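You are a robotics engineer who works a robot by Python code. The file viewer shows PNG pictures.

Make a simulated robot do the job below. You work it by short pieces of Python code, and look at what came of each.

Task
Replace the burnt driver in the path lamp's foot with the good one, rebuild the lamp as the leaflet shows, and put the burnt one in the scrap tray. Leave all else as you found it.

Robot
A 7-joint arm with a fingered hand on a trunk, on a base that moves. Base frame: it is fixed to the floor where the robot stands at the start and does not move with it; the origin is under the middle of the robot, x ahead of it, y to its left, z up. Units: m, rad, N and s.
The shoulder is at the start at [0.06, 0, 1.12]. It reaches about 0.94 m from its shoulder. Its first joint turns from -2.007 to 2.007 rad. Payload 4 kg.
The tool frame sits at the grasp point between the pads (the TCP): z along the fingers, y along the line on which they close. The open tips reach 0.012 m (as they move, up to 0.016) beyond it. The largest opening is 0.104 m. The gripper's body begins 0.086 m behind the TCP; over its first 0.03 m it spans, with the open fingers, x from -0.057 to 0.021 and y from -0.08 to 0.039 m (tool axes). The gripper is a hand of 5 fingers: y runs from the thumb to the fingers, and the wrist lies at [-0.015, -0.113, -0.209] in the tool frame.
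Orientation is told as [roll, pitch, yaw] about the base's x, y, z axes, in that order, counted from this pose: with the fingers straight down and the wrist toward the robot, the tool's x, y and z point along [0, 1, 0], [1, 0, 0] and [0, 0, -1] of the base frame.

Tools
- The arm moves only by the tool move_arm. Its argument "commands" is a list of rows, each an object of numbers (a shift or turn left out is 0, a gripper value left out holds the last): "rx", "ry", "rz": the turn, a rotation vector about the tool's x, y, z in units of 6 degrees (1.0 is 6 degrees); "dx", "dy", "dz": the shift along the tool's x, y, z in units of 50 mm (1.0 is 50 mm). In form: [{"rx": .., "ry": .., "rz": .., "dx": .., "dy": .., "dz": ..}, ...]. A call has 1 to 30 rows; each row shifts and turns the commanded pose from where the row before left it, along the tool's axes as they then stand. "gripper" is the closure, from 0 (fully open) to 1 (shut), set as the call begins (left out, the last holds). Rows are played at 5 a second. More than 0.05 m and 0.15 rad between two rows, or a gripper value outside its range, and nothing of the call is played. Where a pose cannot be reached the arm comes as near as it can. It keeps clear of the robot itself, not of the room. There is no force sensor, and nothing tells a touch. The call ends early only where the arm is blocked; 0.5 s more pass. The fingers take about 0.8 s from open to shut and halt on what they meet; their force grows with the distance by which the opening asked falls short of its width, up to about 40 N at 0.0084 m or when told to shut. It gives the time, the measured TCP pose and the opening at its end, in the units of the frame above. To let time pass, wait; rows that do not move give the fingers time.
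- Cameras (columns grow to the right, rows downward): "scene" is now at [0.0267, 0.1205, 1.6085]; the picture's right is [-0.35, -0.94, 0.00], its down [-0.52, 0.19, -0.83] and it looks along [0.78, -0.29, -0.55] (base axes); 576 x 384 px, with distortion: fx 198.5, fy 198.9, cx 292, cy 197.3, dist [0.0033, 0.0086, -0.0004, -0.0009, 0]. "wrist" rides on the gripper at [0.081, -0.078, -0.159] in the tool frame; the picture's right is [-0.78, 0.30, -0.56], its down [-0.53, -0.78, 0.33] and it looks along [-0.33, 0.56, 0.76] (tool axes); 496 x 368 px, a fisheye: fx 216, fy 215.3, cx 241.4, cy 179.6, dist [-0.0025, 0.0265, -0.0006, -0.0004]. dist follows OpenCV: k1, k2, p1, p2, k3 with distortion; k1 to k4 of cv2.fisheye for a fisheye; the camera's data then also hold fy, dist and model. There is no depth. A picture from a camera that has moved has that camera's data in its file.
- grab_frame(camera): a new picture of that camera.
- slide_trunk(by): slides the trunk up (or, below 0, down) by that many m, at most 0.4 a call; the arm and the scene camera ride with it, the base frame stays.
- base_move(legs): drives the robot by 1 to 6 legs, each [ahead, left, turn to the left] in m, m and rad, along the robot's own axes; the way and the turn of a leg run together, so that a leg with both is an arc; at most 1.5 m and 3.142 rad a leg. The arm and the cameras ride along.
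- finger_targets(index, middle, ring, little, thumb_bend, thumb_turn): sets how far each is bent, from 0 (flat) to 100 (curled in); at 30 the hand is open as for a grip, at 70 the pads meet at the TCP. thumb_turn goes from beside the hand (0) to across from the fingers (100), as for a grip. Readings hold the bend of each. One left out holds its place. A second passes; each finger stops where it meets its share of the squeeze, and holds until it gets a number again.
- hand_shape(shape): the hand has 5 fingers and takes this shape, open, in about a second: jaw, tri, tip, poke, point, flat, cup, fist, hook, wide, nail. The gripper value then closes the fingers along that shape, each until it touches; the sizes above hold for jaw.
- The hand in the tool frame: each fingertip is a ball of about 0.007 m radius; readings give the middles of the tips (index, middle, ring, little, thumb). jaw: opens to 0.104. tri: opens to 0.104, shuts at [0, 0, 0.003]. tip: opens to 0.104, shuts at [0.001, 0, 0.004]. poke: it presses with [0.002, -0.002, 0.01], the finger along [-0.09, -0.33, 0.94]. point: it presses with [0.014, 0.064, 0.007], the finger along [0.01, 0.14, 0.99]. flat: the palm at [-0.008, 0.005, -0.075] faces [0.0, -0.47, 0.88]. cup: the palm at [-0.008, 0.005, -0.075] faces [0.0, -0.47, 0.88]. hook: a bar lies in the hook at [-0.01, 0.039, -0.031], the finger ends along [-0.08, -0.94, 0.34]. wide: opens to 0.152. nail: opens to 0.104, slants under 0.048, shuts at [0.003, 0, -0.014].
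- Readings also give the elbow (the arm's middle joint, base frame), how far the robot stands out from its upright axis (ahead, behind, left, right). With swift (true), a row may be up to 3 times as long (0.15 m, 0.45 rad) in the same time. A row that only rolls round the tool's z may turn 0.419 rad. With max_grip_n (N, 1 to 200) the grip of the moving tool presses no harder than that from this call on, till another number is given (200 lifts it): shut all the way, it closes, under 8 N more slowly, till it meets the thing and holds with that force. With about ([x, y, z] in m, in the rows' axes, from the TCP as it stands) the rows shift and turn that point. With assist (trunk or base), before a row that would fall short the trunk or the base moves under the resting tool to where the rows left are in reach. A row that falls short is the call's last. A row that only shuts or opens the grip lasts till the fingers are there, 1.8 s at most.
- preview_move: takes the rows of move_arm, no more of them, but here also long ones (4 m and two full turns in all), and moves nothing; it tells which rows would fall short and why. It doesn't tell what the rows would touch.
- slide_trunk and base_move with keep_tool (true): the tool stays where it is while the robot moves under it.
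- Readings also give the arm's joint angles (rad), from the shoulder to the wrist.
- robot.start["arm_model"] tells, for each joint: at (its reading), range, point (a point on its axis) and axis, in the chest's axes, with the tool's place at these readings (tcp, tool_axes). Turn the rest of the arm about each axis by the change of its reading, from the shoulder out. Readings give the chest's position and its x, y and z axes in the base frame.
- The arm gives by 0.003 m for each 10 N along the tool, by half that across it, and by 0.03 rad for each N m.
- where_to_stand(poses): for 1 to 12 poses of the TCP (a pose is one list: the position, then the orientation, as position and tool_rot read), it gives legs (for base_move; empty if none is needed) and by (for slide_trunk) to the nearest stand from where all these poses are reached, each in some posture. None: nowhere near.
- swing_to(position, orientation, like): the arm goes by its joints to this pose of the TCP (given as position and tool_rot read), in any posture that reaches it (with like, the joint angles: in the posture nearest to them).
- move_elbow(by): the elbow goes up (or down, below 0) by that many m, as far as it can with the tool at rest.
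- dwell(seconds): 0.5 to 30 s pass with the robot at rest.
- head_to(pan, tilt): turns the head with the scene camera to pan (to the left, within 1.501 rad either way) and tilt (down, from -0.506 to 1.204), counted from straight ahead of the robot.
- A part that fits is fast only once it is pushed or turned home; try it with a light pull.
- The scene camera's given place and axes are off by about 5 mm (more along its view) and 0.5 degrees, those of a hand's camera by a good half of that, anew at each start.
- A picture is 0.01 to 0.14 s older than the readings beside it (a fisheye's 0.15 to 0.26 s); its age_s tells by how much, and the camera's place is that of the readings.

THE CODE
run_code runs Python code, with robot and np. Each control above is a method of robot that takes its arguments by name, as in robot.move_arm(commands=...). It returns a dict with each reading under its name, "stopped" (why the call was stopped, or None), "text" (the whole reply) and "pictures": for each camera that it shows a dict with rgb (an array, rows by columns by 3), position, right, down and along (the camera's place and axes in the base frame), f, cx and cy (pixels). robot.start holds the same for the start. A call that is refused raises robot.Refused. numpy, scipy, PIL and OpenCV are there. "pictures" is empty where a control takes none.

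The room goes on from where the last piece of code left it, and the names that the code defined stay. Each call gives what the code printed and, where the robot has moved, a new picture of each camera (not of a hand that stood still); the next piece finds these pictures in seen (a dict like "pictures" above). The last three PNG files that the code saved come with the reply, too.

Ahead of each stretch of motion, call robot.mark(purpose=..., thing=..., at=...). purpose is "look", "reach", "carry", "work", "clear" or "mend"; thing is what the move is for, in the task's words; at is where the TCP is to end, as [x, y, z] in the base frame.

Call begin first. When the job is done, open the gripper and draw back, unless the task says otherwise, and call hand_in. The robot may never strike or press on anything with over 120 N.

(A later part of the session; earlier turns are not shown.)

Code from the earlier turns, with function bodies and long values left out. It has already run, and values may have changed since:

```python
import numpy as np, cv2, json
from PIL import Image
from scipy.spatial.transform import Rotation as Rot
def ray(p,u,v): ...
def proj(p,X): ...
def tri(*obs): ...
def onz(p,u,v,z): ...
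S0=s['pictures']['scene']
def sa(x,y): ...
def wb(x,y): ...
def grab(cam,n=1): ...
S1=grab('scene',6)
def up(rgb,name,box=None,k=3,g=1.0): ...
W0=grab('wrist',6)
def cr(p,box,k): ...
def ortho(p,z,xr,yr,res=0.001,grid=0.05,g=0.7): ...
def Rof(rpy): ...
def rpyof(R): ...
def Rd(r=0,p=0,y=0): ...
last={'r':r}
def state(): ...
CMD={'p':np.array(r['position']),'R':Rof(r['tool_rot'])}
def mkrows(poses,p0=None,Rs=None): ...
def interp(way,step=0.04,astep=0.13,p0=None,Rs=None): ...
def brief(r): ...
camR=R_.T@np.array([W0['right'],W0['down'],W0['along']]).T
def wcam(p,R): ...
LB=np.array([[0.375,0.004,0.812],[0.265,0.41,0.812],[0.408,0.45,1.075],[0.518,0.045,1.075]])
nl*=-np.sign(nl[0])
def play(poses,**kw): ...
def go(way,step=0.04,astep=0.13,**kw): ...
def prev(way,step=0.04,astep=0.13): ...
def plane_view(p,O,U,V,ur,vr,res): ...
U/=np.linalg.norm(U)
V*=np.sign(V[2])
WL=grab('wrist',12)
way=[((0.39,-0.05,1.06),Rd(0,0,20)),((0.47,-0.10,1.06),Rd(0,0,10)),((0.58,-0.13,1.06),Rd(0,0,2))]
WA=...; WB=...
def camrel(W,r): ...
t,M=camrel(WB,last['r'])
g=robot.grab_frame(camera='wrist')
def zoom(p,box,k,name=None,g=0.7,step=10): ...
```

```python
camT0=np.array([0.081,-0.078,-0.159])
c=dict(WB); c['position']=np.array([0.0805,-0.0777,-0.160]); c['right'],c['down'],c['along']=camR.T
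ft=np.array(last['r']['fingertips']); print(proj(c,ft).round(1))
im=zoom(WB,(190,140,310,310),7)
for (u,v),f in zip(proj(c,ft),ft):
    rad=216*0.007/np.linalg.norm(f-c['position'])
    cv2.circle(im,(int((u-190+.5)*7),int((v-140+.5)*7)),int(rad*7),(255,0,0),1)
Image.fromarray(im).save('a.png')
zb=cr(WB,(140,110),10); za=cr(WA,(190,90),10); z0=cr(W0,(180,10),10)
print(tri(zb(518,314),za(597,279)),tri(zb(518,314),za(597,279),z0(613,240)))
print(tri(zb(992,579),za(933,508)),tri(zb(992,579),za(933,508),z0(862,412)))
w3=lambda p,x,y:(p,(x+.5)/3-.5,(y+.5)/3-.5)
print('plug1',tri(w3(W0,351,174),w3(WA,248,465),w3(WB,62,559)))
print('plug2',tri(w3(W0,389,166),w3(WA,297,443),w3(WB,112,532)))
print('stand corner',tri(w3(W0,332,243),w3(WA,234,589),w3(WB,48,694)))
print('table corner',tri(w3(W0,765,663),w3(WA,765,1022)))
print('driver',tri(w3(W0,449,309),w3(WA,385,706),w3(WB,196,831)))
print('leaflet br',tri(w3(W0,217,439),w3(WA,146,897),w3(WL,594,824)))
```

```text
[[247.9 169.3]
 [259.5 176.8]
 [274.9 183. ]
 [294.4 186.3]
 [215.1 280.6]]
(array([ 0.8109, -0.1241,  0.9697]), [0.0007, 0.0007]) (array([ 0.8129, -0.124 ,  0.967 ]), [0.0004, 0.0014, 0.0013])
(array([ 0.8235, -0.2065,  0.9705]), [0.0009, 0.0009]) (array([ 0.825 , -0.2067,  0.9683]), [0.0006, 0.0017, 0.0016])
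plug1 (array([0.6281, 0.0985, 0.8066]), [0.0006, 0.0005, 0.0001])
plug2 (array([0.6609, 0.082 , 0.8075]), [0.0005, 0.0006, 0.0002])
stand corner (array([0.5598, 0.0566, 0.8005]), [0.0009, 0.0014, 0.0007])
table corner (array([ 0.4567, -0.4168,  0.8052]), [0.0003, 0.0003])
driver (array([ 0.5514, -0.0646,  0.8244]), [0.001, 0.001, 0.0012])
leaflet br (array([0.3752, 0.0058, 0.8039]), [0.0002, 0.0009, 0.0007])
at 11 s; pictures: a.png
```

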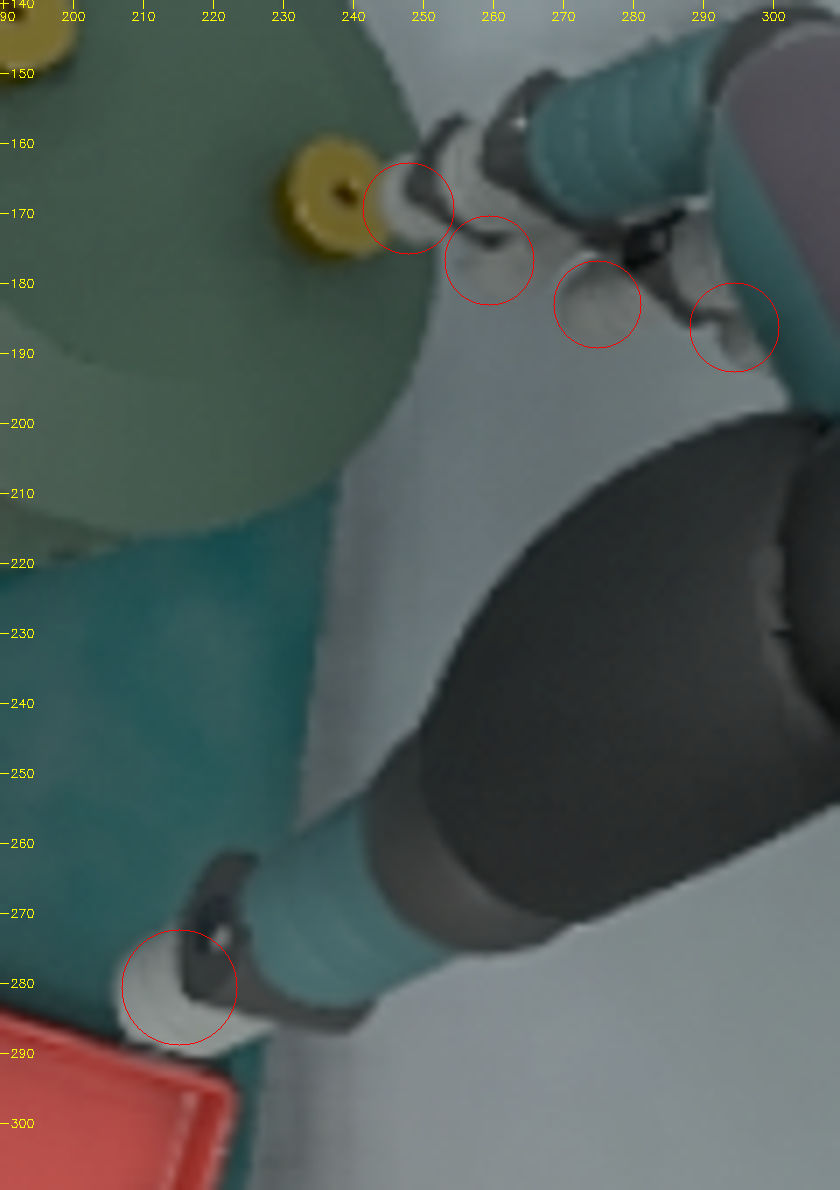

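```python
from scipy.optimize import least_squares
def fitcirc(obs,x0,fix=None):
    fix=fix or {}
    def full(x):
        v=np.array(x0,float); j=0
        for i in range(4):
            if i in fix: v[i]=fix[i]
            else: v[i]=x[j]; j+=1
        return v
    def res(x):
        cx,cy,z,r=full(x); out=[]
        th=np.linspace(0,2*np.pi,1441); C=np.stack([cx+r*np.cos(th),cy+r*np.sin(th),np.full_like(th,z)],1)
        for p,u,v in obs:
            o,d=ray(p,u,v); X=o+d*(z-o[2])/d[2]
            uv=proj(p,C); dd=np.min(np.hypot(uv[:,0]-u,uv[:,1]-v))
            out.append(dd*np.sign(np.hypot(X[0]-cx,X[1]-cy)-r))
        return out
    so=least_squares(res,[x0[i] for i in range(4) if i not in fix],diff_step=1e-3,x_scale=0.001)
    return full(so.x).round(4),np.round(np.sqrt(np.mean(so.fun**2)),2)
rim=[zb(*a) for a in [(560,68),(700,92),(850,168),(1000,310),(1080,450),(1125,700),(1070,870),(990,965),(870,1035),(740,1062),(560,1035),(400,945),(270,810),(185,650),(155,460),(175,320),(250,200),(400,98)]]
rim+=[za(*a) for a in [(520,112),(620,125),(750,190),(860,295),(940,405),(400,145),(325,250),(310,350),(340,510),(440,680),(520,765)]]
print('rim',fitcirc(rim,[0.818,-0.165,0.94,0.08]))
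top=[zb(*a) for a in [(370,430),(385,560),(450,690),(560,790),(700,840),(700,182),(850,235),(950,320)]]+[za(*a) for a in [(490,380),(520,490),(580,575),(650,635)]]
print('top',fitcirc(top,[0.818,-0.165,0.955,0.055]))
n1=[zb(*a) for a in [(505,228),(570,252),(610,320),(580,385),(520,402),(455,365),(426,295),(450,245)]]
print('nut',fitcirc(n1,[0.812,-0.124,0.968,0.014],{2:0.968}))
n1b=[zb(*a) for a in [(412,330),(435,385),(490,420),(540,418)]]+[za(*a) for a in [(515,295),(545,345),(595,367)]]
print('nut bottom',fitcirc(n1b,[0.812,-0.124,0.958,0.014],{0:0.812,1:-0.124,3:0.014}))
ft_=[za(*a) for a in [(78,680),(95,800),(170,915),(280,990),(400,1012),(100,570)]]+[z0(*a) for a in [(230,620),(255,710),(340,800),(450,858),(540,868)]]
print('foot',fitcirc(ft_,[0.818,-0.165,0.803,0.07],{0:0.818,1:-0.165}))
for nm,pts in [('l3',[za(*a) for a in [(285,440),(310,560),(355,650),(410,720)]]+[z0(*a) for a in [(420,420),(490,500),(565,555),(700,630)]]+[zb(*a) for a in [(200,850),(295,965),(370,1018),(450,1055)]]),
               ('l2',[za(*a) for a in [(215,470),(235,620),(290,725),(380,825)]]+[z0(*a) for a in [(350,420),(400,530),(520,650),(640,715)]]),
               ('l1',[za(*a) for a in [(160,540),(165,640),(230,780),(340,895),(450,950)]]+[z0(*a) for a in [(300,480),(340,590),(440,690),(600,765)]])]:
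    print(nm,fitcirc(pts,[0.818,-0.165,0.89,0.075],{0:0.818,1:-0.165}))
Image.fromarray(np.hstack([ortho(WA,0.80,(0.3,1.0),(-0.45,0.45),0.001)])).save('a.png')
Image.fromarray(np.hstack([ortho(WB,0.80,(0.3,1.0),(-0.45,0.45),0.001)])).save('b.png')
```

```text
rim (array([ 0.8191, -0.1657,  0.941 ,  0.0861]), np.float64(0.5))
top (array([ 0.8193, -0.1666,  0.9545,  0.0584]), np.float64(0.54))
nut (array([ 0.813 , -0.1236,  0.968 ,  0.0143]), np.float64(0.16))
nut bottom (array([ 0.812 , -0.124 ,  0.9609,  0.014 ]), np.float64(0.41))
foot (array([ 0.818 , -0.165 ,  0.8033,  0.0721]), np.float64(0.51))
l3 (array([ 0.818 , -0.165 ,  0.9292,  0.0907]), np.float64(1.45))
l2 (array([ 0.818 , -0.165 ,  0.8843,  0.075 ]), np.float64(0.47))
l1 (array([ 0.818 , -0.165 ,  0.8602,  0.0774]), np.float64(0.43))
at 11 s; pictures: a.png, b.png
```

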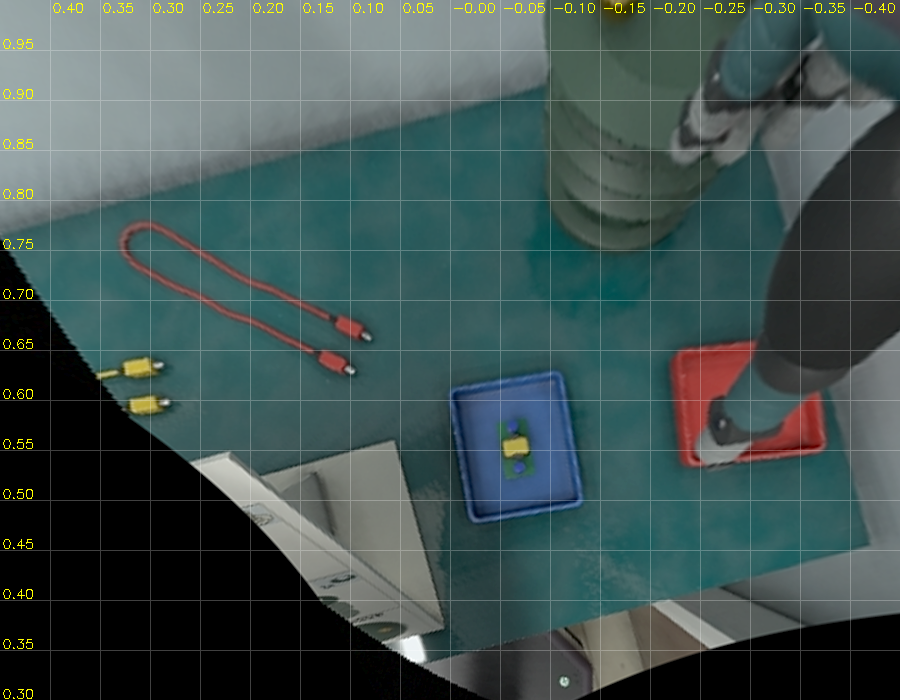

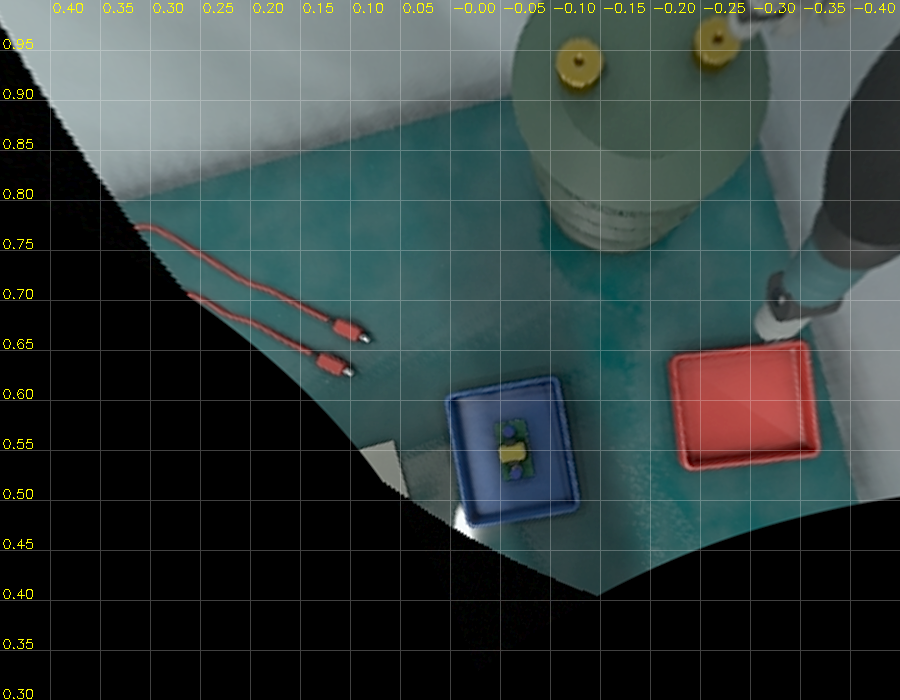

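```python
def vline(obs):
    A=[];b=[]
    for p,u,v in obs:
        o,d=ray(p,u,v); n=np.array([-d[1],d[0]]); n/=np.linalg.norm(n); A.append(n); b.append(n@o[:2])
    x=np.linalg.lstsq(np.array(A),np.array(b),rcond=None)[0]; return x.round(4),(np.array(A)@x-b).round(4)
print(vline([w3(W0,1075,0),w3(W0,900,150),w3(WA,1350,130),w3(WA,1000,340),w3(WB,1350,127),w3(WB,1000,345),(S0,305,20),(S0,303,150),(S1,1197/2.5,0),(S1,1060/2.5,250/2.5),w3(WL,1470,580),w3(WL,1320,648)]))
for a in [(105,130),(400,255),(640,365)]: print('back edge',onz(*w3(WA,*a),0.80))
for a in [(812,560),(800,700),(782,850),(767,1015)]: print('right edge',onz(*w3(WA,*a),0.80))
print(robot.start['arm_model']['range'])
```

```text
(array([ 0.9769, -0.2932]), array([-0.0008,  0.0002,  0.0015, -0.0018, -0.0034, -0.002 , -0.0015,
        0.0067, -0.0035,  0.0019,  0.0005,  0.002 ]))
back edge [0.7717 0.4453 0.8   ]
back edge [0.8482 0.1378 0.8   ]
back edge [ 0.9101 -0.0869  0.8   ]
right edge [ 0.85   -0.3174  0.8   ]
right edge [ 0.7198 -0.3505  0.8   ]
right edge [ 0.5948 -0.3802  0.8   ]
right edge [ 0.4621 -0.4204  0.8   ]
[[-1.95477, 1.95477], [-0.31416, 2.70526], [-2.56563, 2.56563], [0.03491, 2.6529], [-2.86234, 2.86234], [-2.00713, 2.00713], [-3.00197, 3.00197]]
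at 11 s; pictures: none, as the robot has not moved
```

```python
ex=np.array([np.cos(np.radians(14.6)),np.sin(np.radians(14.6)),0]); ey=np.array([-ex[1],ex[0],0]); COR=np.array([0.977,-0.293,0])
HP=[((0.006,0.059,0.003),0.012),((-0.043,0.057,-0.019),0.012),((-0.028,0.06,0),0.012),((0,-0.06,0.002),0.012),((0.006,0.055,-0.05),0.016),((-0.045,0.05,-0.06),0.016),
    ((0.081,-0.078,-0.159),0.035),((-0.015,-0.113,-0.209),0.055),((-0.015,-0.06,-0.14),0.05)]
def clear(p,R,show=True):
    P=np.array([np.array(p)+R@np.array(a) for a,b in HP]); rr=np.array([b for a,b in HP])
    b=(COR-P)@ex-rr; rt=(P-COR)@ey-rr; tb=P[:,2]-0.8-rr
    if show: print('clear back %.3f (%d) right %.3f (%d) table %.3f'%(b.min(),b.argmin(),rt.min(),rt.argmin(),tb.min()))
    return min(b.min(),rt.min())
N1=np.array([0.8125,-0.1238,0.968]); N2=np.array([0.8248,-0.2067,0.968])
for y in (-60,-45,-30,0,30,45,60):
    print(y); clear(N1,Rd(0,0,y)); clear(N2,Rd(0,0,y)); prev([(N1,Rd(0,0,y))]); prev([(N2,Rd(0,0,y))])
def shape(n):
    r=robot.hand_shape(shape=n); last['r']=r; print(r['shape'],r['opening'],r['bend'],r['fingertips']); return r
def tips():
    r=last['r']; print('tips',r['fingertips'],'open',r['opening'])
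robot.mark(purpose="reach",thing="left nut",at=[0.8125,-0.1238,0.972])
shape('tri')
r=go([((0.78,-0.14,1.04),Rd(0,0,-18)),(N1+[0,0,0.035],Rd(0,0,-30))],gripper=0.5); tips()
WC=grab('wrist',6); zoom(WC,(150,130,330,310),7,'a.png');
```

```text
-60
clear back 0.024 (6) right 0.127 (1) table 0.153
clear back 0.033 (6) right 0.044 (1) table 0.153
every row is in reach
every row is in reach
-45
clear back 0.051 (6) right 0.122 (1) table 0.153
clear back 0.060 (6) right 0.039 (1) table 0.153
every row is in reach
every row is in reach
-30
clear back 0.057 (4) right 0.122 (5) table 0.153
clear back 0.066 (4) right 0.039 (5) table 0.153
every row is in reach
every row is in reach
0
clear back 0.046 (4) right 0.133 (5) table 0.153
clear back 0.055 (4) right 0.050 (5) table 0.153
every row is in reach
every row is in reach
30
clear back 0.038 (1) right 0.106 (7) table 0.153
clear back 0.047 (1) right 0.022 (7) table 0.153
every row is in reach
every row is in reach
45
clear back 0.034 (1) right 0.080 (7) table 0.153
clear back 0.043 (1) right -0.003 (7) table 0.153
every row is in reach
every row is in reach
60
clear back 0.033 (5) right 0.059 (7) table 0.153
clear back 0.042 (5) right -0.024 (7) table 0.153
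every row is in reach
every row is in reach
tri 0.1018 [31.0, 30.0, 92.0, 92.0, 30.0, 97.0] [[0.0085, 0.0585, 0.0032], [-0.0089, 0.059, 0.0035], [-0.025, -0.0073, -0.0502], [-0.0376, -0.0092, -0.0558], [0.0, -0.0595, 0.0023]]
t 14.2 pos [0.8122, -0.122, 1.0044] rpy [  0.2   0.1 -30. ] open 0.0521 stopped None
   q [-0.681, 1.272, -1.501, 1.417, 1.419, 0.92, -0.251] elbow [0.4406, 0.1501, 1.2224] bend [50.0, 50.0, 95.0, 96.0, 50.0, 100.0]
   err mm [-0.3  1.8  1.4] deg [ 0.18 -0.04 -0.02]
tips [[0.0092, 0.0337, 0.0041], [-0.0088, 0.0325, 0.0043], [-0.0243, -0.0076, -0.0546], [-0.0364, -0.0085, -0.0623], [0.0005, -0.034, 0.0028]] open 0.0521
at 14 s; pictures: scene, wrist, a.png
```

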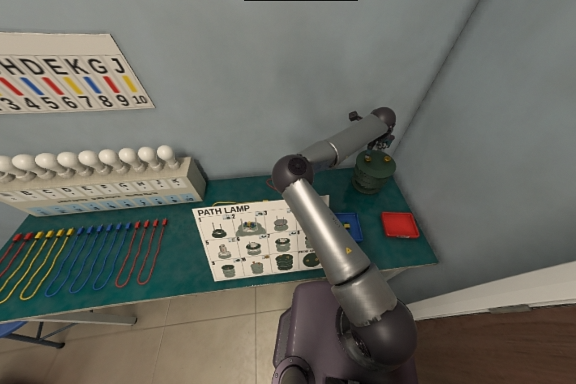

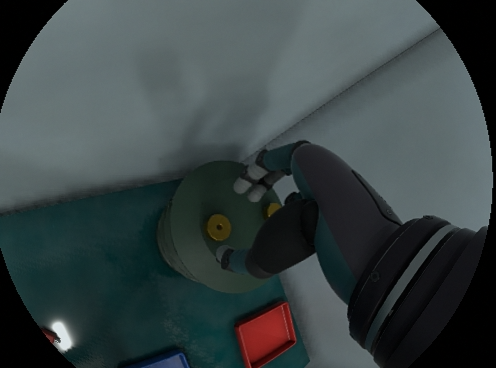

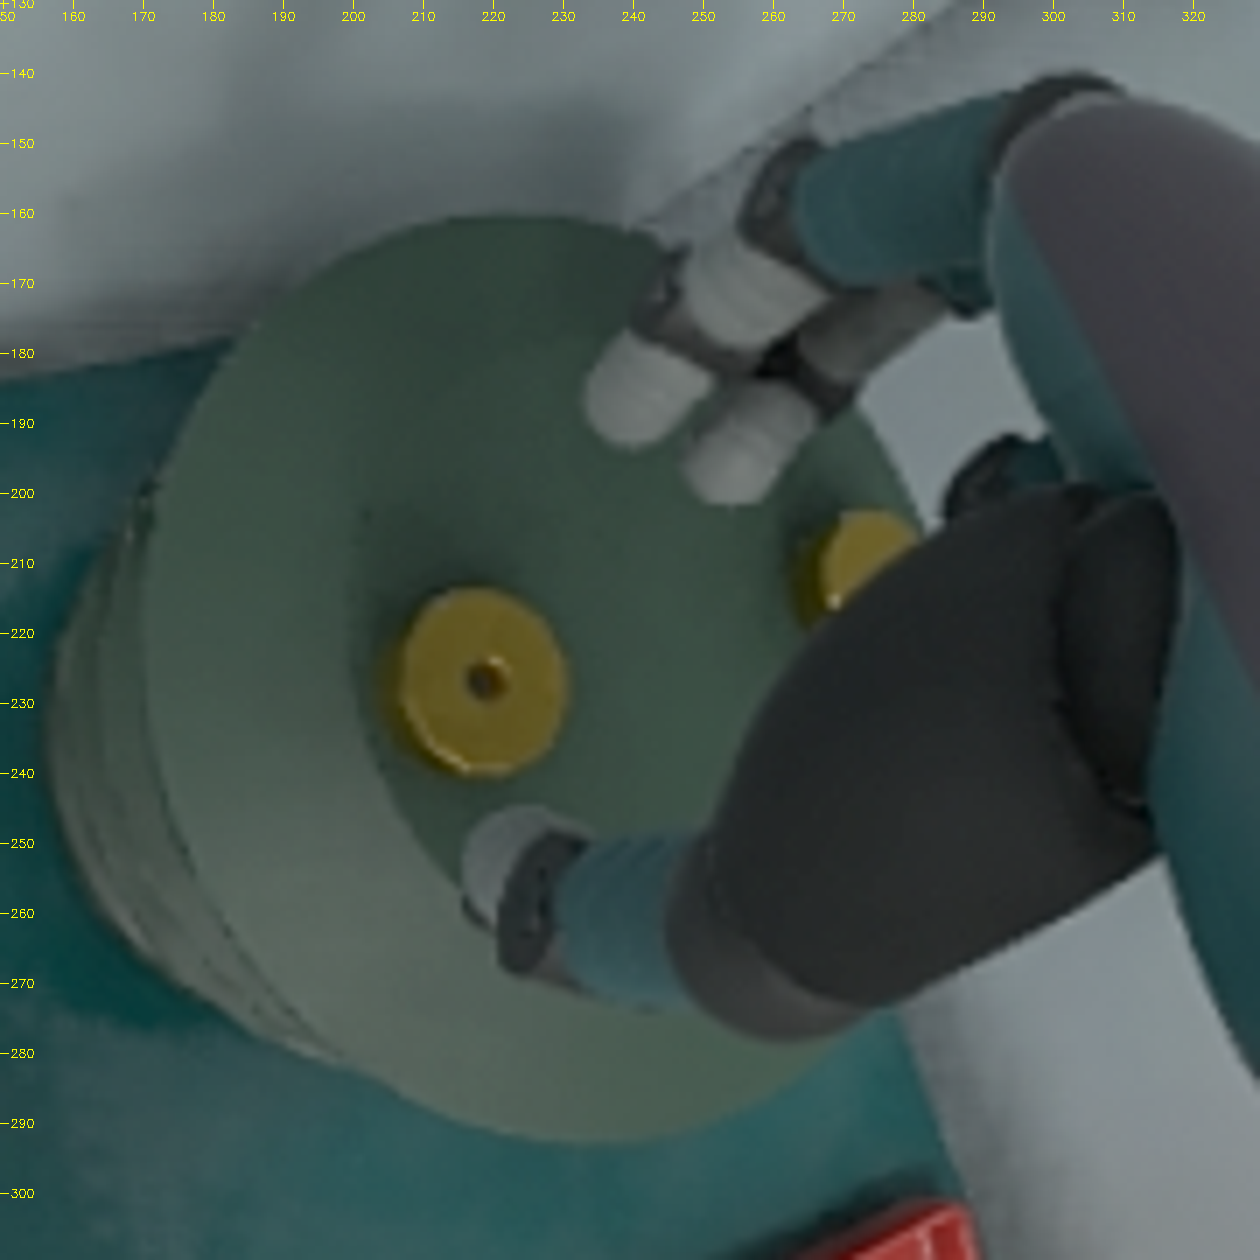

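```python
zc=cr(WC,(150,130),7)
print(tri(zb(518,314),za(597,279),zc(484,682)),tri(zb(518,314),zc(484,682)))
print('onz',onz(*zc(484,682),0.968))
LOG=[]
def relog(W):
    t,M=camrel(W,last['r']); t2=CMD['R'].T@(W['position']-CMD['p']); M2=CMD['R'].T@np.array([W['right'],W['down'],W['along']]).T
    LOG.append((t,M,t2,M2)); print('cam vs reading',t.round(4),np.degrees(Rot.from_matrix(M@camR.T).as_rotvec()).round(2),'vs cmd',t2.round(4),np.degrees(Rot.from_matrix(M2@camR.T).as_rotvec()).round(2))
relog(WC)
rimc=[zc(*a) for a in [(520,213),(400,232),(300,283),(210,385),(160,520),(145,650),(170,830),(260,985),(400,1095),(600,1143),(780,1095),(890,450)]]
print('rim',fitcirc(rim+rimc,[0.818,-0.165,0.94,0.08]))
nc=[zc(*a) for a in [(480,588),(545,615),(569,680),(545,750),(480,777),(420,745),(400,680),(420,615)]]
print('nut',fitcirc(n1+nc,[0.812,-0.124,0.968,0.014]))
ft=np.array(last['r']['fingertips']); print(proj(c,ft).round(1))
print([np.round(zc(*a)[1:],1) for a in [(630,400),(728,460),(523,865)]])
```

```text
(array([ 0.8108, -0.1236,  0.9691]), [0.0008, 0.0012, 0.0015]) (array([ 0.8108, -0.1229,  0.9691]), [0.001, 0.001])
onz [ 0.8103 -0.1225  0.968 ]
cam vs reading [ 0.0806 -0.0782 -0.1608] [-0.01 -0.07 -0.1 ] vs cmd [ 0.0815 -0.0792 -0.1625] [ 0.05  0.1  -0.07]
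rim (array([ 0.8171, -0.1644,  0.9429,  0.086 ]), np.float64(0.77))
nut (array([ 0.8106, -0.1226,  0.9697,  0.0143]), np.float64(0.61))
[[238.2 185.5]
 [251.7 195.9]
 [299.5 228.3]
 [317.  234.1]
 [222.8 253.4]]
[array([239.6, 186.7]), array([253.6, 195.3]), array([224.3, 253.1])]
at 14 s; pictures: none, as the robot has not moved
```

```python
def camM(p): return np.array([p['right'],p['down'],p['along']]).T
def adj(p,dc,dv=np.zeros(6)):
    M=camM(p); U_,_,Vt=np.linalg.svd(M); M=U_@Vt
    q=dict(p); q['position']=np.array(p['position'])+M@(dc[:3]+dv[:3]); M2=M@Rot.from_rotvec(dc[3:]+dv[3:]).as_matrix(); q['right'],q['down'],q['along']=M2.T; return q
camTm=np.array([0.0802,-0.0777,-0.1605]); camRm=Rot.from_rotvec(np.radians([-0.08,0.03,-0.09])).as_matrix()@camR
ctool=dict(WB); ctool['position']=camTm; ctool['right'],ctool['down'],ctool['along']=camRm.T
tipobs=[((0.0092,0.0337,0.0041),239.6,186.7),((-0.0088,0.0325,0.0043),253.6,195.3),((0.0005,-0.034,0.0028),224.3,253.1),
        ((0.0056,0.0574,0.0039),249.8,167.7),((-0.0282,0.0598,-0.0012),276.5,182),((-0.001,-0.0584,0.002),215.5,280.5)]
w1=lambda p,x,y:(p,x,y)
PTS={'n1':[zb(518,314),za(597,279),z0(613,240),zc(484,682)],'n2':[zb(992,579),za(933,508),z0(862,412)],
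 'plug1':[w3(W0,351,174),w3(WA,248,465),w3(WB,62,559)],'plug2':[w3(W0,389,166),w3(WA,297,443),w3(WB,112,532)],
 'stand':[w3(W0,332,243),w3(WA,234,589),w3(WB,48,694)],'tc':[w3(W0,765,663),w3(WA,765,1022)],
 'drv':[w3(W0,449,309),w3(WA,385,706),w3(WB,196,831)],'lbr':[w3(W0,217,439),w3(WA,146,897),w3(WL,594,824)],
 'redbl':[w3(W0,655,357),w3(WA,648,710),w3(WB,492,833),w3(WL,945,857),(WC,235.5,322.5)],'redbr':[w3(W0,772,425),w3(WB,668,881),w3(WL,1001,936),(WC,287.5,303)],
 'redfl':[w3(W0,612,455),w3(WA,600,850),w3(WB,444,989),w3(WL,888,938)]}
def bundle(PTS,show=True):
    views=[]
    for o in PTS.values():
        for p,u,v in o:
            if not any(p is q for q in views): views.append(p)
    vi=lambda p:[i for i,q in enumerate(views) if q is p][0]
    names=list(PTS); X0=np.array([tri(*PTS[n])[0] for n in names])
    nv=len(views)
    def res(x):
        dc=x[:6]; dv=x[6:6+6*nv].reshape(nv,6); X=x[6+6*nv:].reshape(-1,3)
        cams=[adj(p,dc,dv[i]) for i,p in enumerate(views)]
        out=[dc[:3]/0.003,dc[3:]/np.radians(0.3),(dv[:,:3]/0.0007).ravel(),(dv[:,3:]/np.radians(0.1)).ravel()]
        for j,n in enumerate(names):
            for p,u,v in PTS[n]: out.append((proj(cams[vi(p)],X[j])[0]-[u,v])/(0.35 if n[0]=='n' else 0.7))
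        ct=adj(ctool,dc)
        for f,u,v in tipobs: out.append((proj(ct,f)[0]-[u,v])/0.9)
        return np.concatenate(out)
    so=least_squares(res,np.concatenate([np.zeros(6+6*nv),X0.ravel()]),x_scale=0.001,loss='soft_l1')
    x=so.x; X=x[6+6*nv:].reshape(-1,3)
    if show:
        print('dc mm',(x[:3]*1000).round(1),'deg',np.degrees(x[3:6]).round(2),'rms',np.sqrt(np.mean(so.fun**2)).round(2))
        for n,a in zip(names,X): print(n,a.round(4))
        print('tips res',so.fun[-2*len(tipobs):].round(1))
    return x[:6],dict(zip(names,X))
DC,XP=bundle(PTS)
```

```text
dc mm [-1.3  1.3  1.8] deg [ 0.03 -0.19 -0.08] rms 0.77
n1 [ 0.8103 -0.1227  0.9654]
n2 [ 0.824  -0.2056  0.9653]
plug1 [0.6259 0.0988 0.8057]
plug2 [0.6588 0.0825 0.8065]
stand [0.5581 0.0569 0.7994]
tc [ 0.4567 -0.4169  0.8009]
drv [ 0.55   -0.0639  0.8226]
lbr [0.3741 0.0061 0.8021]
redbl [ 0.6396 -0.2174  0.8142]
redbr [ 0.6522 -0.3384  0.8249]
redfl [ 0.5356 -0.2302  0.8082]
tips res [ 0.1 -2.1 -0.4  0.  -0.2  0.1 -0.4  1.   0.1  0.5  0.8  0.1]
at 14 s; pictures: none, as the robot has not moved
```

```python
def wg(n=6):
    p=grab('wrist',n); q=adj(p,DC); q['raw']=p; return q
N1=XP['n1'].copy(); N2=XP['n2'].copy()
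G1=np.array([0.8105,-0.1232,0.9655])
robot.mark(purpose="reach",thing="left nut",at=G1.tolist())
r=go([(G1,Rd(0,0,-30),0.015)])
def grip(v,n=None):
    kw={} if n is None else {'max_grip_n':n}
    r=robot.move_arm(commands=[{}] if False else [dict(dx=0.0)],gripper=v,**kw); last['r']=r; brief(r); tips(); return r
grip(1.0,12)
Wa=wg()
robot.mark(purpose="work",thing="left nut",at=(G1+[0,0,0.005]).tolist())
r=go([(G1+[0,0,0.005],None,0.003)]); tips()
Wb=wg()
Image.fromarray(np.hstack([zoom(Wa,(150,130,330,310),4.5),zoom(Wb,(150,130,330,310),4.5)])).save('a.png')
```

```text
t 15.4 pos [0.8094, -0.1213, 0.968] rpy [  0.2   0.1 -30. ] open 0.0521 stopped None
   q [-0.686, 1.321, -1.457, 1.449, 1.48, 0.866, -0.283] elbow [0.4425, 0.1545, 1.2107] bend [50.0, 50.0, 95.0, 96.0, 50.0, 100.0]
   err mm [-1.1  1.9  2.5] deg [ 0.18 -0.04 -0.02]
t 17.7 pos [0.8094, -0.1219, 0.968] rpy [  0.1   0.1 -30.1] open 0.0192 stopped None
   q [-0.686, 1.323, -1.457, 1.447, 1.48, 0.864, -0.281] elbow [0.4438, 0.1557, 1.2062] bend [62.0, 63.0, 99.0, 100.0, 62.0, 100.0]
tips [[0.0098, 0.0161, 0.0058], [-0.009, 0.017, 0.004], [-0.0241, -0.0073, -0.0622], [-0.0362, -0.0085, -0.0673], [0.0004, -0.0191, 0.0025]] open 0.0192
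t 18.6 pos [0.8108, -0.1222, 0.9713] rpy [  0.1   0.1 -29.9] open 0.0192 stopped None
   q [-0.688, 1.319, -1.459, 1.447, 1.473, 0.867, -0.278] elbow [0.4422, 0.1576, 1.2124] bend [63.0, 62.0, 100.0, 100.0, 62.0, 100.0]
   err mm [0.3 1.  0.8] deg [0.11 0.07 0.09]
tips [[0.009, 0.0156, 0.0039], [-0.009, 0.017, 0.004], [-0.0248, -0.0051, -0.0654], [-0.0372, -0.0065, -0.0702], [0.0001, -0.0183, 0.0026]] open 0.0192
at 19 s; pictures: scene, wrist, a.png
```

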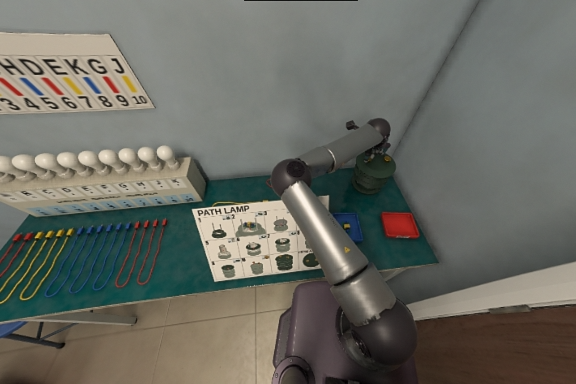

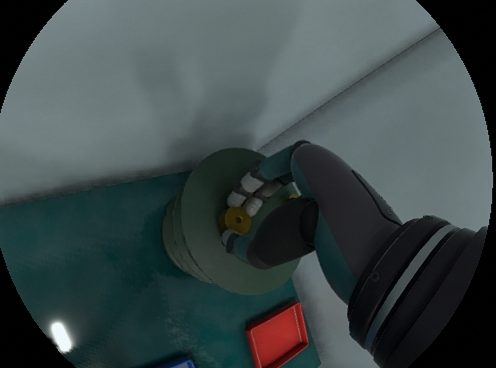

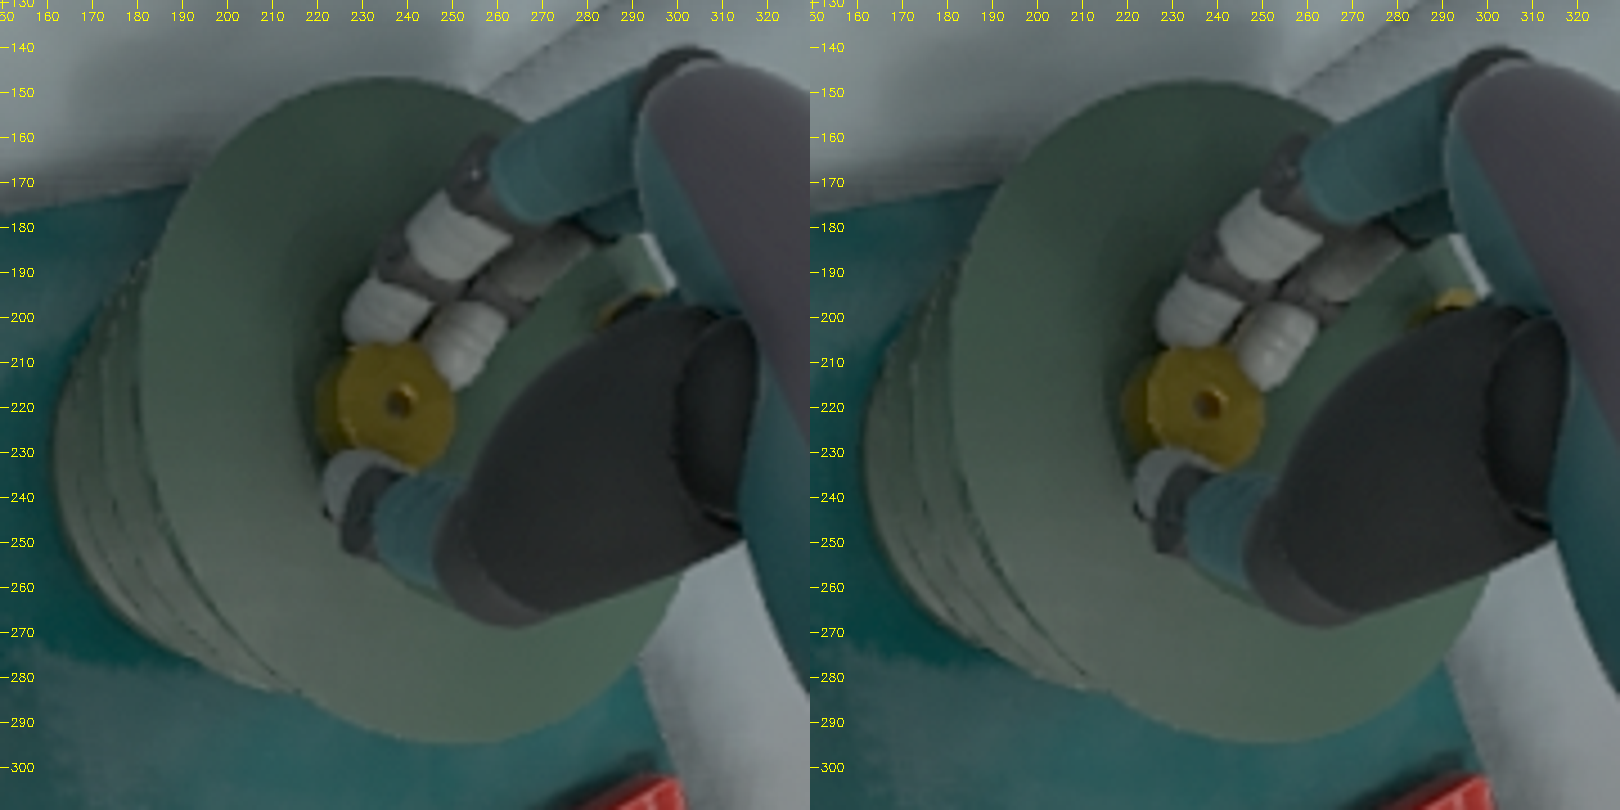

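```python
def shift(A,B,u,v,h=8):
    a=cv2.cvtColor(A['rgb'],cv2.COLOR_RGB2GRAY).astype(np.float32); b=cv2.cvtColor(B['rgb'],cv2.COLOR_RGB2GRAY).astype(np.float32)
    t=a[v-h:v+h+1,u-h:u+h+1]
    def f(x):
        w=cv2.getRectSubPix(b,(2*h+1,2*h+1),(float(u+x[0]),float(v+x[1]))); w=w-w.mean(); tt=t-t.mean()
        return 1-(w*tt).sum()/np.sqrt((w*w).sum()*(tt*tt).sum()+1e-9)
    best=min(((f((i,j)),i,j) for i in range(-8,9) for j in range(-8,9)))
    from scipy.optimize import minimize
    so=minimize(f,best[1:],method='Nelder-Mead',options=dict(initial_simplex=np.array(best[1:])+np.array([[0,0],[.5,0],[0,.5]]),xatol=.01,fatol=1e-6))
    return so.x.round(2),round(float(so.fun),3)
print('cam move',(Wb['position']-Wa['position']).round(4))
for nm,u,v,z in [('nut',238,219,0.965),('cap/wall',191,170,0.94),('cap top',240,147,0.94),('cap bottom',250,294,0.94),('cap left',181,215,0.94),('foot',162,230,0.803),('redtray',298,304,0.815),('redtray2',248,330,0.815)]:
    X=onz(Wa,u,v,z); print(nm,shift(Wa,Wb,u,v,6 if nm=='nut' else 10),'if static',(proj(Wb,X)[0]-[u,v]).round(2))
Image.fromarray(np.hstack([zoom(Wa,(210,190,270,250),13),zoom(Wb,(210,190,270,250),13)])).save('a.png')
```

```text
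cam move [-0.0001 -0.      0.0006]
nut (array([-0.11,  0.35]), 0.053) if static [-0.6  -0.22]
cap/wall (array([ 0.29, -0.05]), 0.012) if static [-0.49 -0.06]
cap top (array([0.39, 0.55]), 0.006) if static [-0.53 -0.05]
cap bottom (array([ 0.22, -0.2 ]), 0.01) if static [-0.61 -0.36]
cap left (array([0.16, 1.39]), 0.044) if static [-0.49 -0.12]
foot (array([ 0.16, -0.26]), 0.013) if static [-0.35 -0.2 ]
redtray (array([-0.41, -0.23]), 0.024) if static [-0.48 -0.26]
redtray2 (array([-0.35, -0.39]), 0.007) if static [-0.43 -0.31]
at 19 s; pictures: a.png
```

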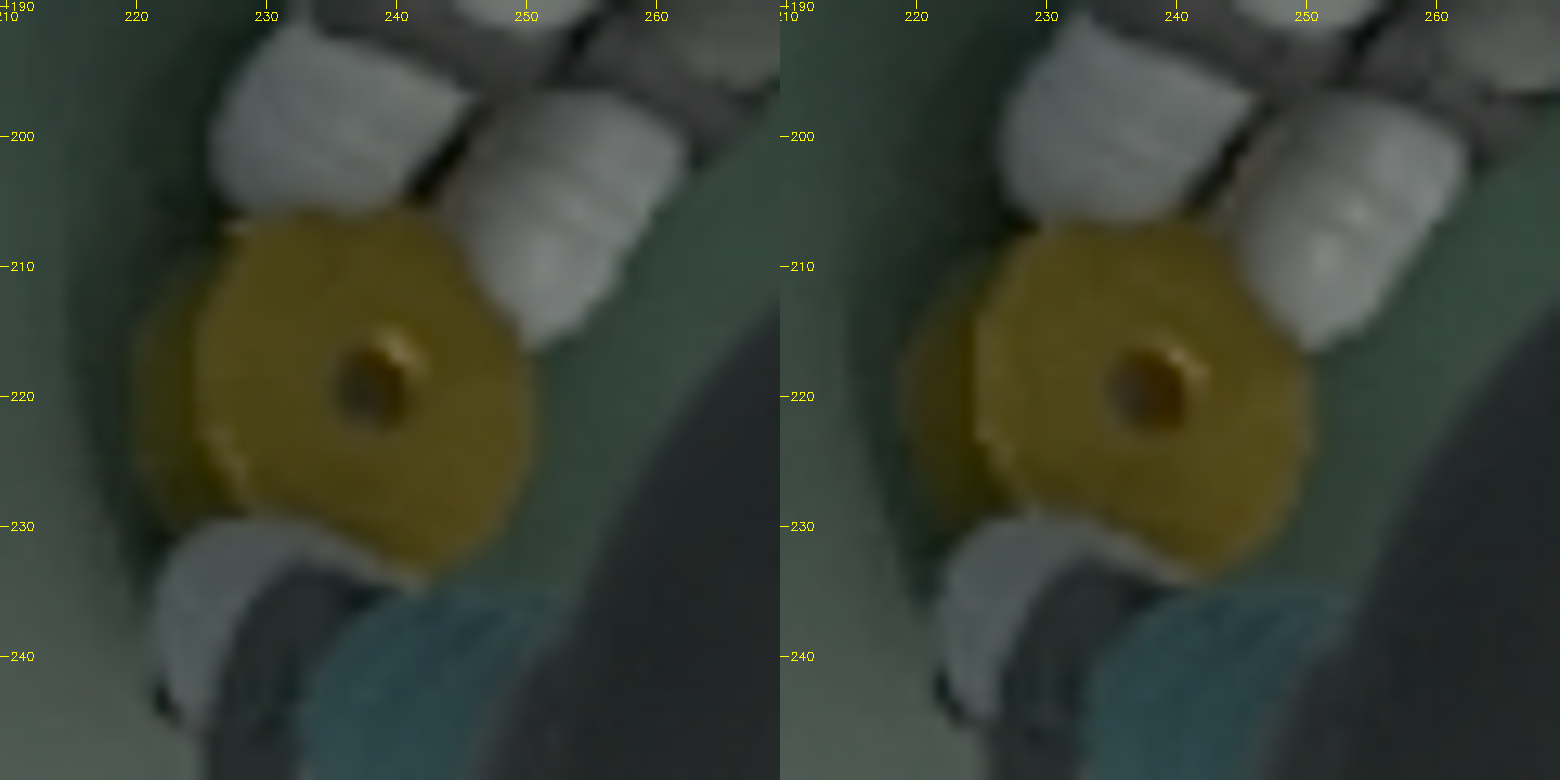

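```python
def truepose(W):
    p=W.get('raw',W); M=camM(p); U_,_,Vt=np.linalg.svd(M); M=U_@Vt
    R=M@camRm.T; return np.array(p['position'])-R@camTm,R
def tp(W):
    p,R=truepose(W); print('true',p.round(4),np.degrees(rpyof(R)).round(2),'minus cmd',((p-CMD['p'])*1000).round(1)); return p,R
CT=adj(ctool,DC)
print('nut in tool',onz(CT,237.8,219.3,0.001),onz(CT,237.8,219.3,-0.001))
tp(Wa); tp(Wb); print(onz(Wa,237.8,219.3,0.9654))
def turn(p,y0,y1,dz=0,ast=0.2,off=(0,0,0)):
    n=max(1,int(np.ceil(abs(np.radians(y1-y0))/0.14)))
    return [(np.array(p)+[0,0,dz*i/n]-Rd(0,0,y0+(y1-y0)*i/n)@np.array(off),Rd(0,0,y0+(y1-y0)*i/n)) for i in range(1,n+1)]
robot.mark(purpose="work",thing="left nut",at=(G1+[0,0,0.002]).tolist())
r=play(turn(G1+[0,0,0.002],-30,0)); tips()
Wc=wg(); tp(Wc)
def circ(im,W,box,k,c,r,col=(255,0,0),n=60,dot=True):
    th=np.linspace(0,2*np.pi,n,endpoint=False); uv=proj(W,np.stack([c[0]+r*np.cos(th),c[1]+r*np.sin(th),np.full(n,c[2])],1))
    for u,v in uv: cv2.circle(im,(int(round((u-box[0]+.5)*k)),int(round((v-box[1]+.5)*k))),1,col,-1)
    return im
LC=(N1+N2)/2
def lampview(W,box=(130,120,330,320),k=4):
    im=zoom(W,box,k); circ(im,W,box,k,(LC[0],LC[1],0.9395),0.086); circ(im,W,box,k,N1,0.0143,n=20); circ(im,W,box,k,N2,0.0143,n=20); return im
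Image.fromarray(np.hstack([lampview(Wa),lampview(Wc)])).save('a.png')
Image.fromarray(np.hstack([zoom(Wb,(210,190,270,250),13),zoom(Wc,(210,190,270,250),13)])).save('b.png')
```

```text
nut in tool [ 0.0001 -0.0007  0.001 ] [ 0.0011 -0.0016 -0.001 ]
true [ 0.8099 -0.1216  0.9686] [  0.07   0.19 -30.14] minus cmd [-0.6  1.6 -1.9]
true [ 0.8096 -0.1218  0.9692] [ -0.     0.19 -30.18] minus cmd [-0.9  1.4 -1.3]
[ 0.8097 -0.1226  0.9654]
t 20.0 pos [0.8106, -0.1223, 0.9698] rpy [-0.1 -0.4  0.1] open 0.0192 stopped None
   q [-0.555, 1.189, -1.304, 1.461, 1.721, 0.963, -1.047] elbow [0.4564, 0.1103, 1.2509] bend [63.0, 63.0, 100.0, 100.0, 62.0, 100.0]
   err mm [0.1 0.9 2.3] deg [-0.06 -0.4   0.06]
tips [[0.0087, 0.015, 0.0047], [-0.0086, 0.0159, 0.0042], [-0.0245, -0.0035, -0.066], [-0.0372, -0.0065, -0.0702], [0.0001, -0.0183, 0.0026]] open 0.0192
true [ 0.811  -0.122   0.9695] [-0.18 -0.39  0.16] minus cmd [0.5 1.2 2. ]
at 20 s; pictures: scene, wrist, a.png, b.png
```

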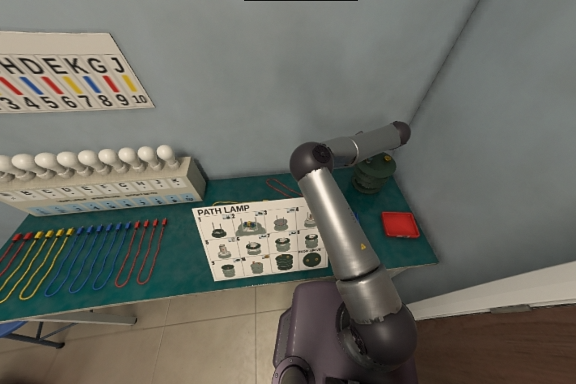

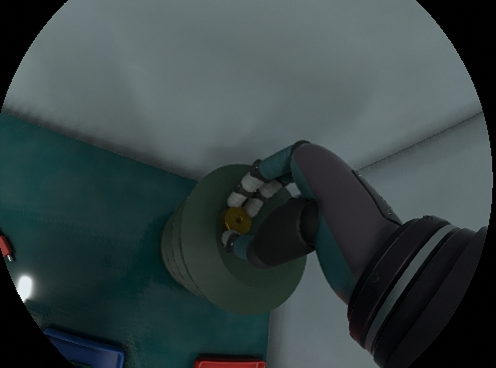

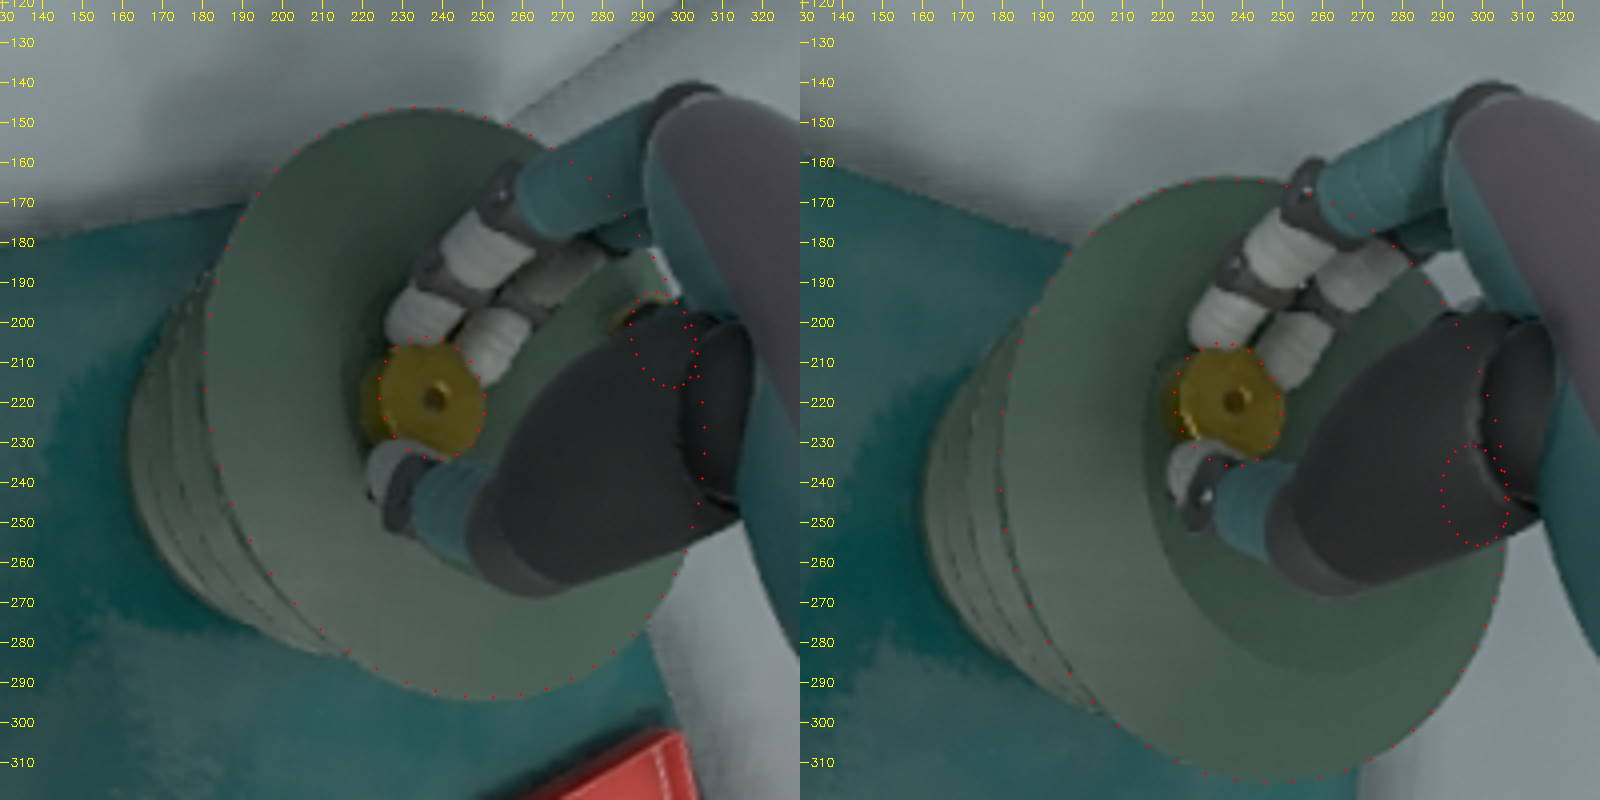

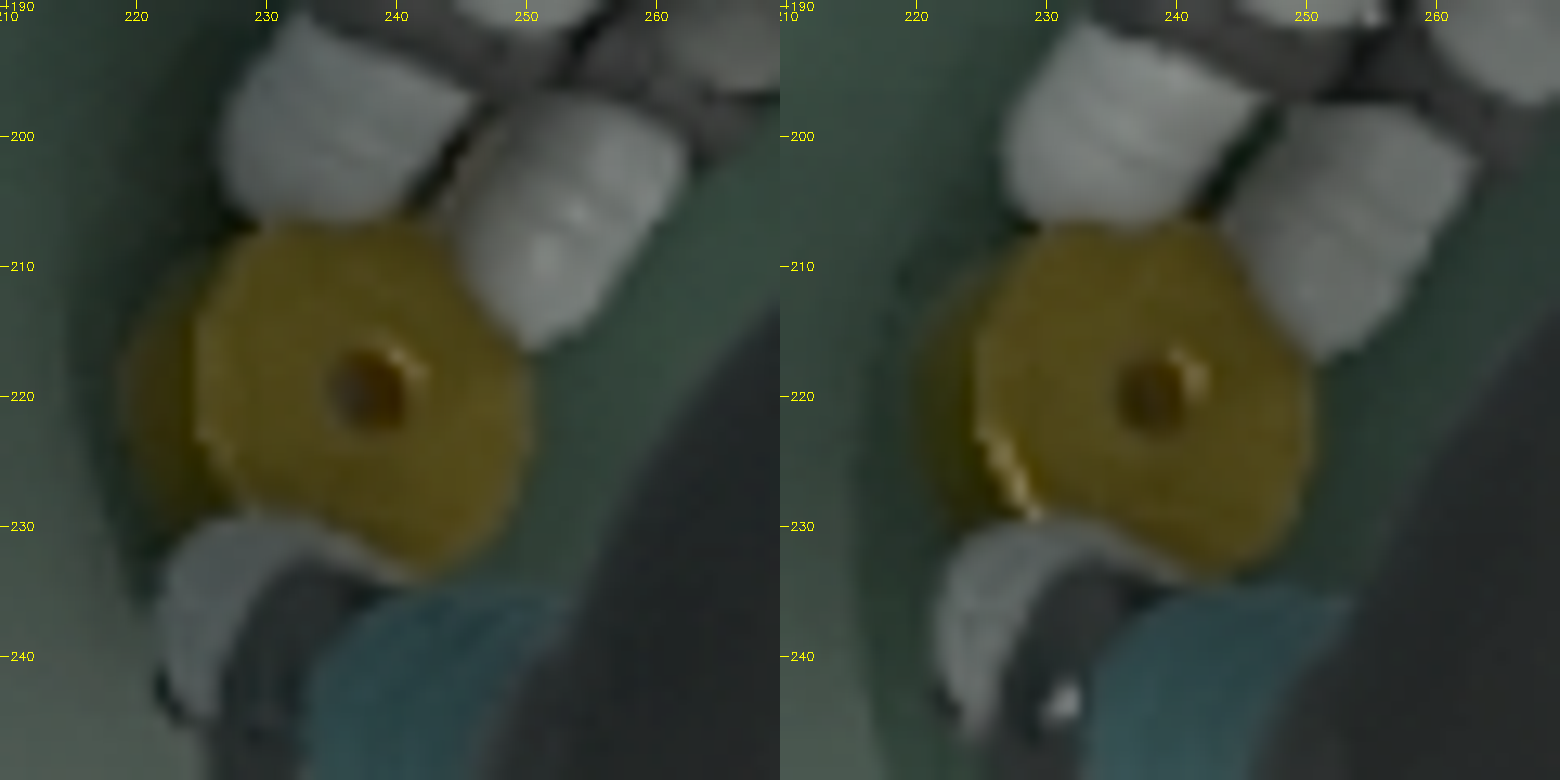

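```python
robot.mark(purpose="work",thing="left nut",at=(G1+[0,0,0.010]).tolist())
r=go([(G1+[0,0,0.010],None,0.004)]); tips()
Wd=wg(); tp(Wd)
Image.fromarray(np.hstack([lampview(Wc),lampview(Wd)])).save('a.png')
Image.fromarray(np.hstack([zoom(Wc,(210,190,270,250),13),zoom(Wd,(210,190,270,250),13)])).save('b.png')
```

```text
t 21.1 pos [0.8114, -0.1231, 0.9775] rpy [-0.1 -0.3  0.1] open 0.0145 stopped None
   q [-0.555, 1.176, -1.312, 1.454, 1.7, 0.972, -1.031] elbow [0.4574, 0.1078, 1.2536] bend [71.0, 70.0, 100.0, 100.0, 65.0, 100.0]
   err mm [0.9 0.1 2. ] deg [-0.11 -0.29  0.11]
tips [[0.008, 0.0072, 0.0021], [-0.0102, 0.0089, 0.0012], [-0.0245, -0.0035, -0.066], [-0.0372, -0.0065, -0.0702], [0.001, -0.0035, -0.0007]] open 0.0145
true [ 0.8109 -0.1218  0.9769] [-0.11 -0.34  0.02] minus cmd [0.4 1.4 1.4]
at 21 s; pictures: scene, wrist, a.png, b.png
```

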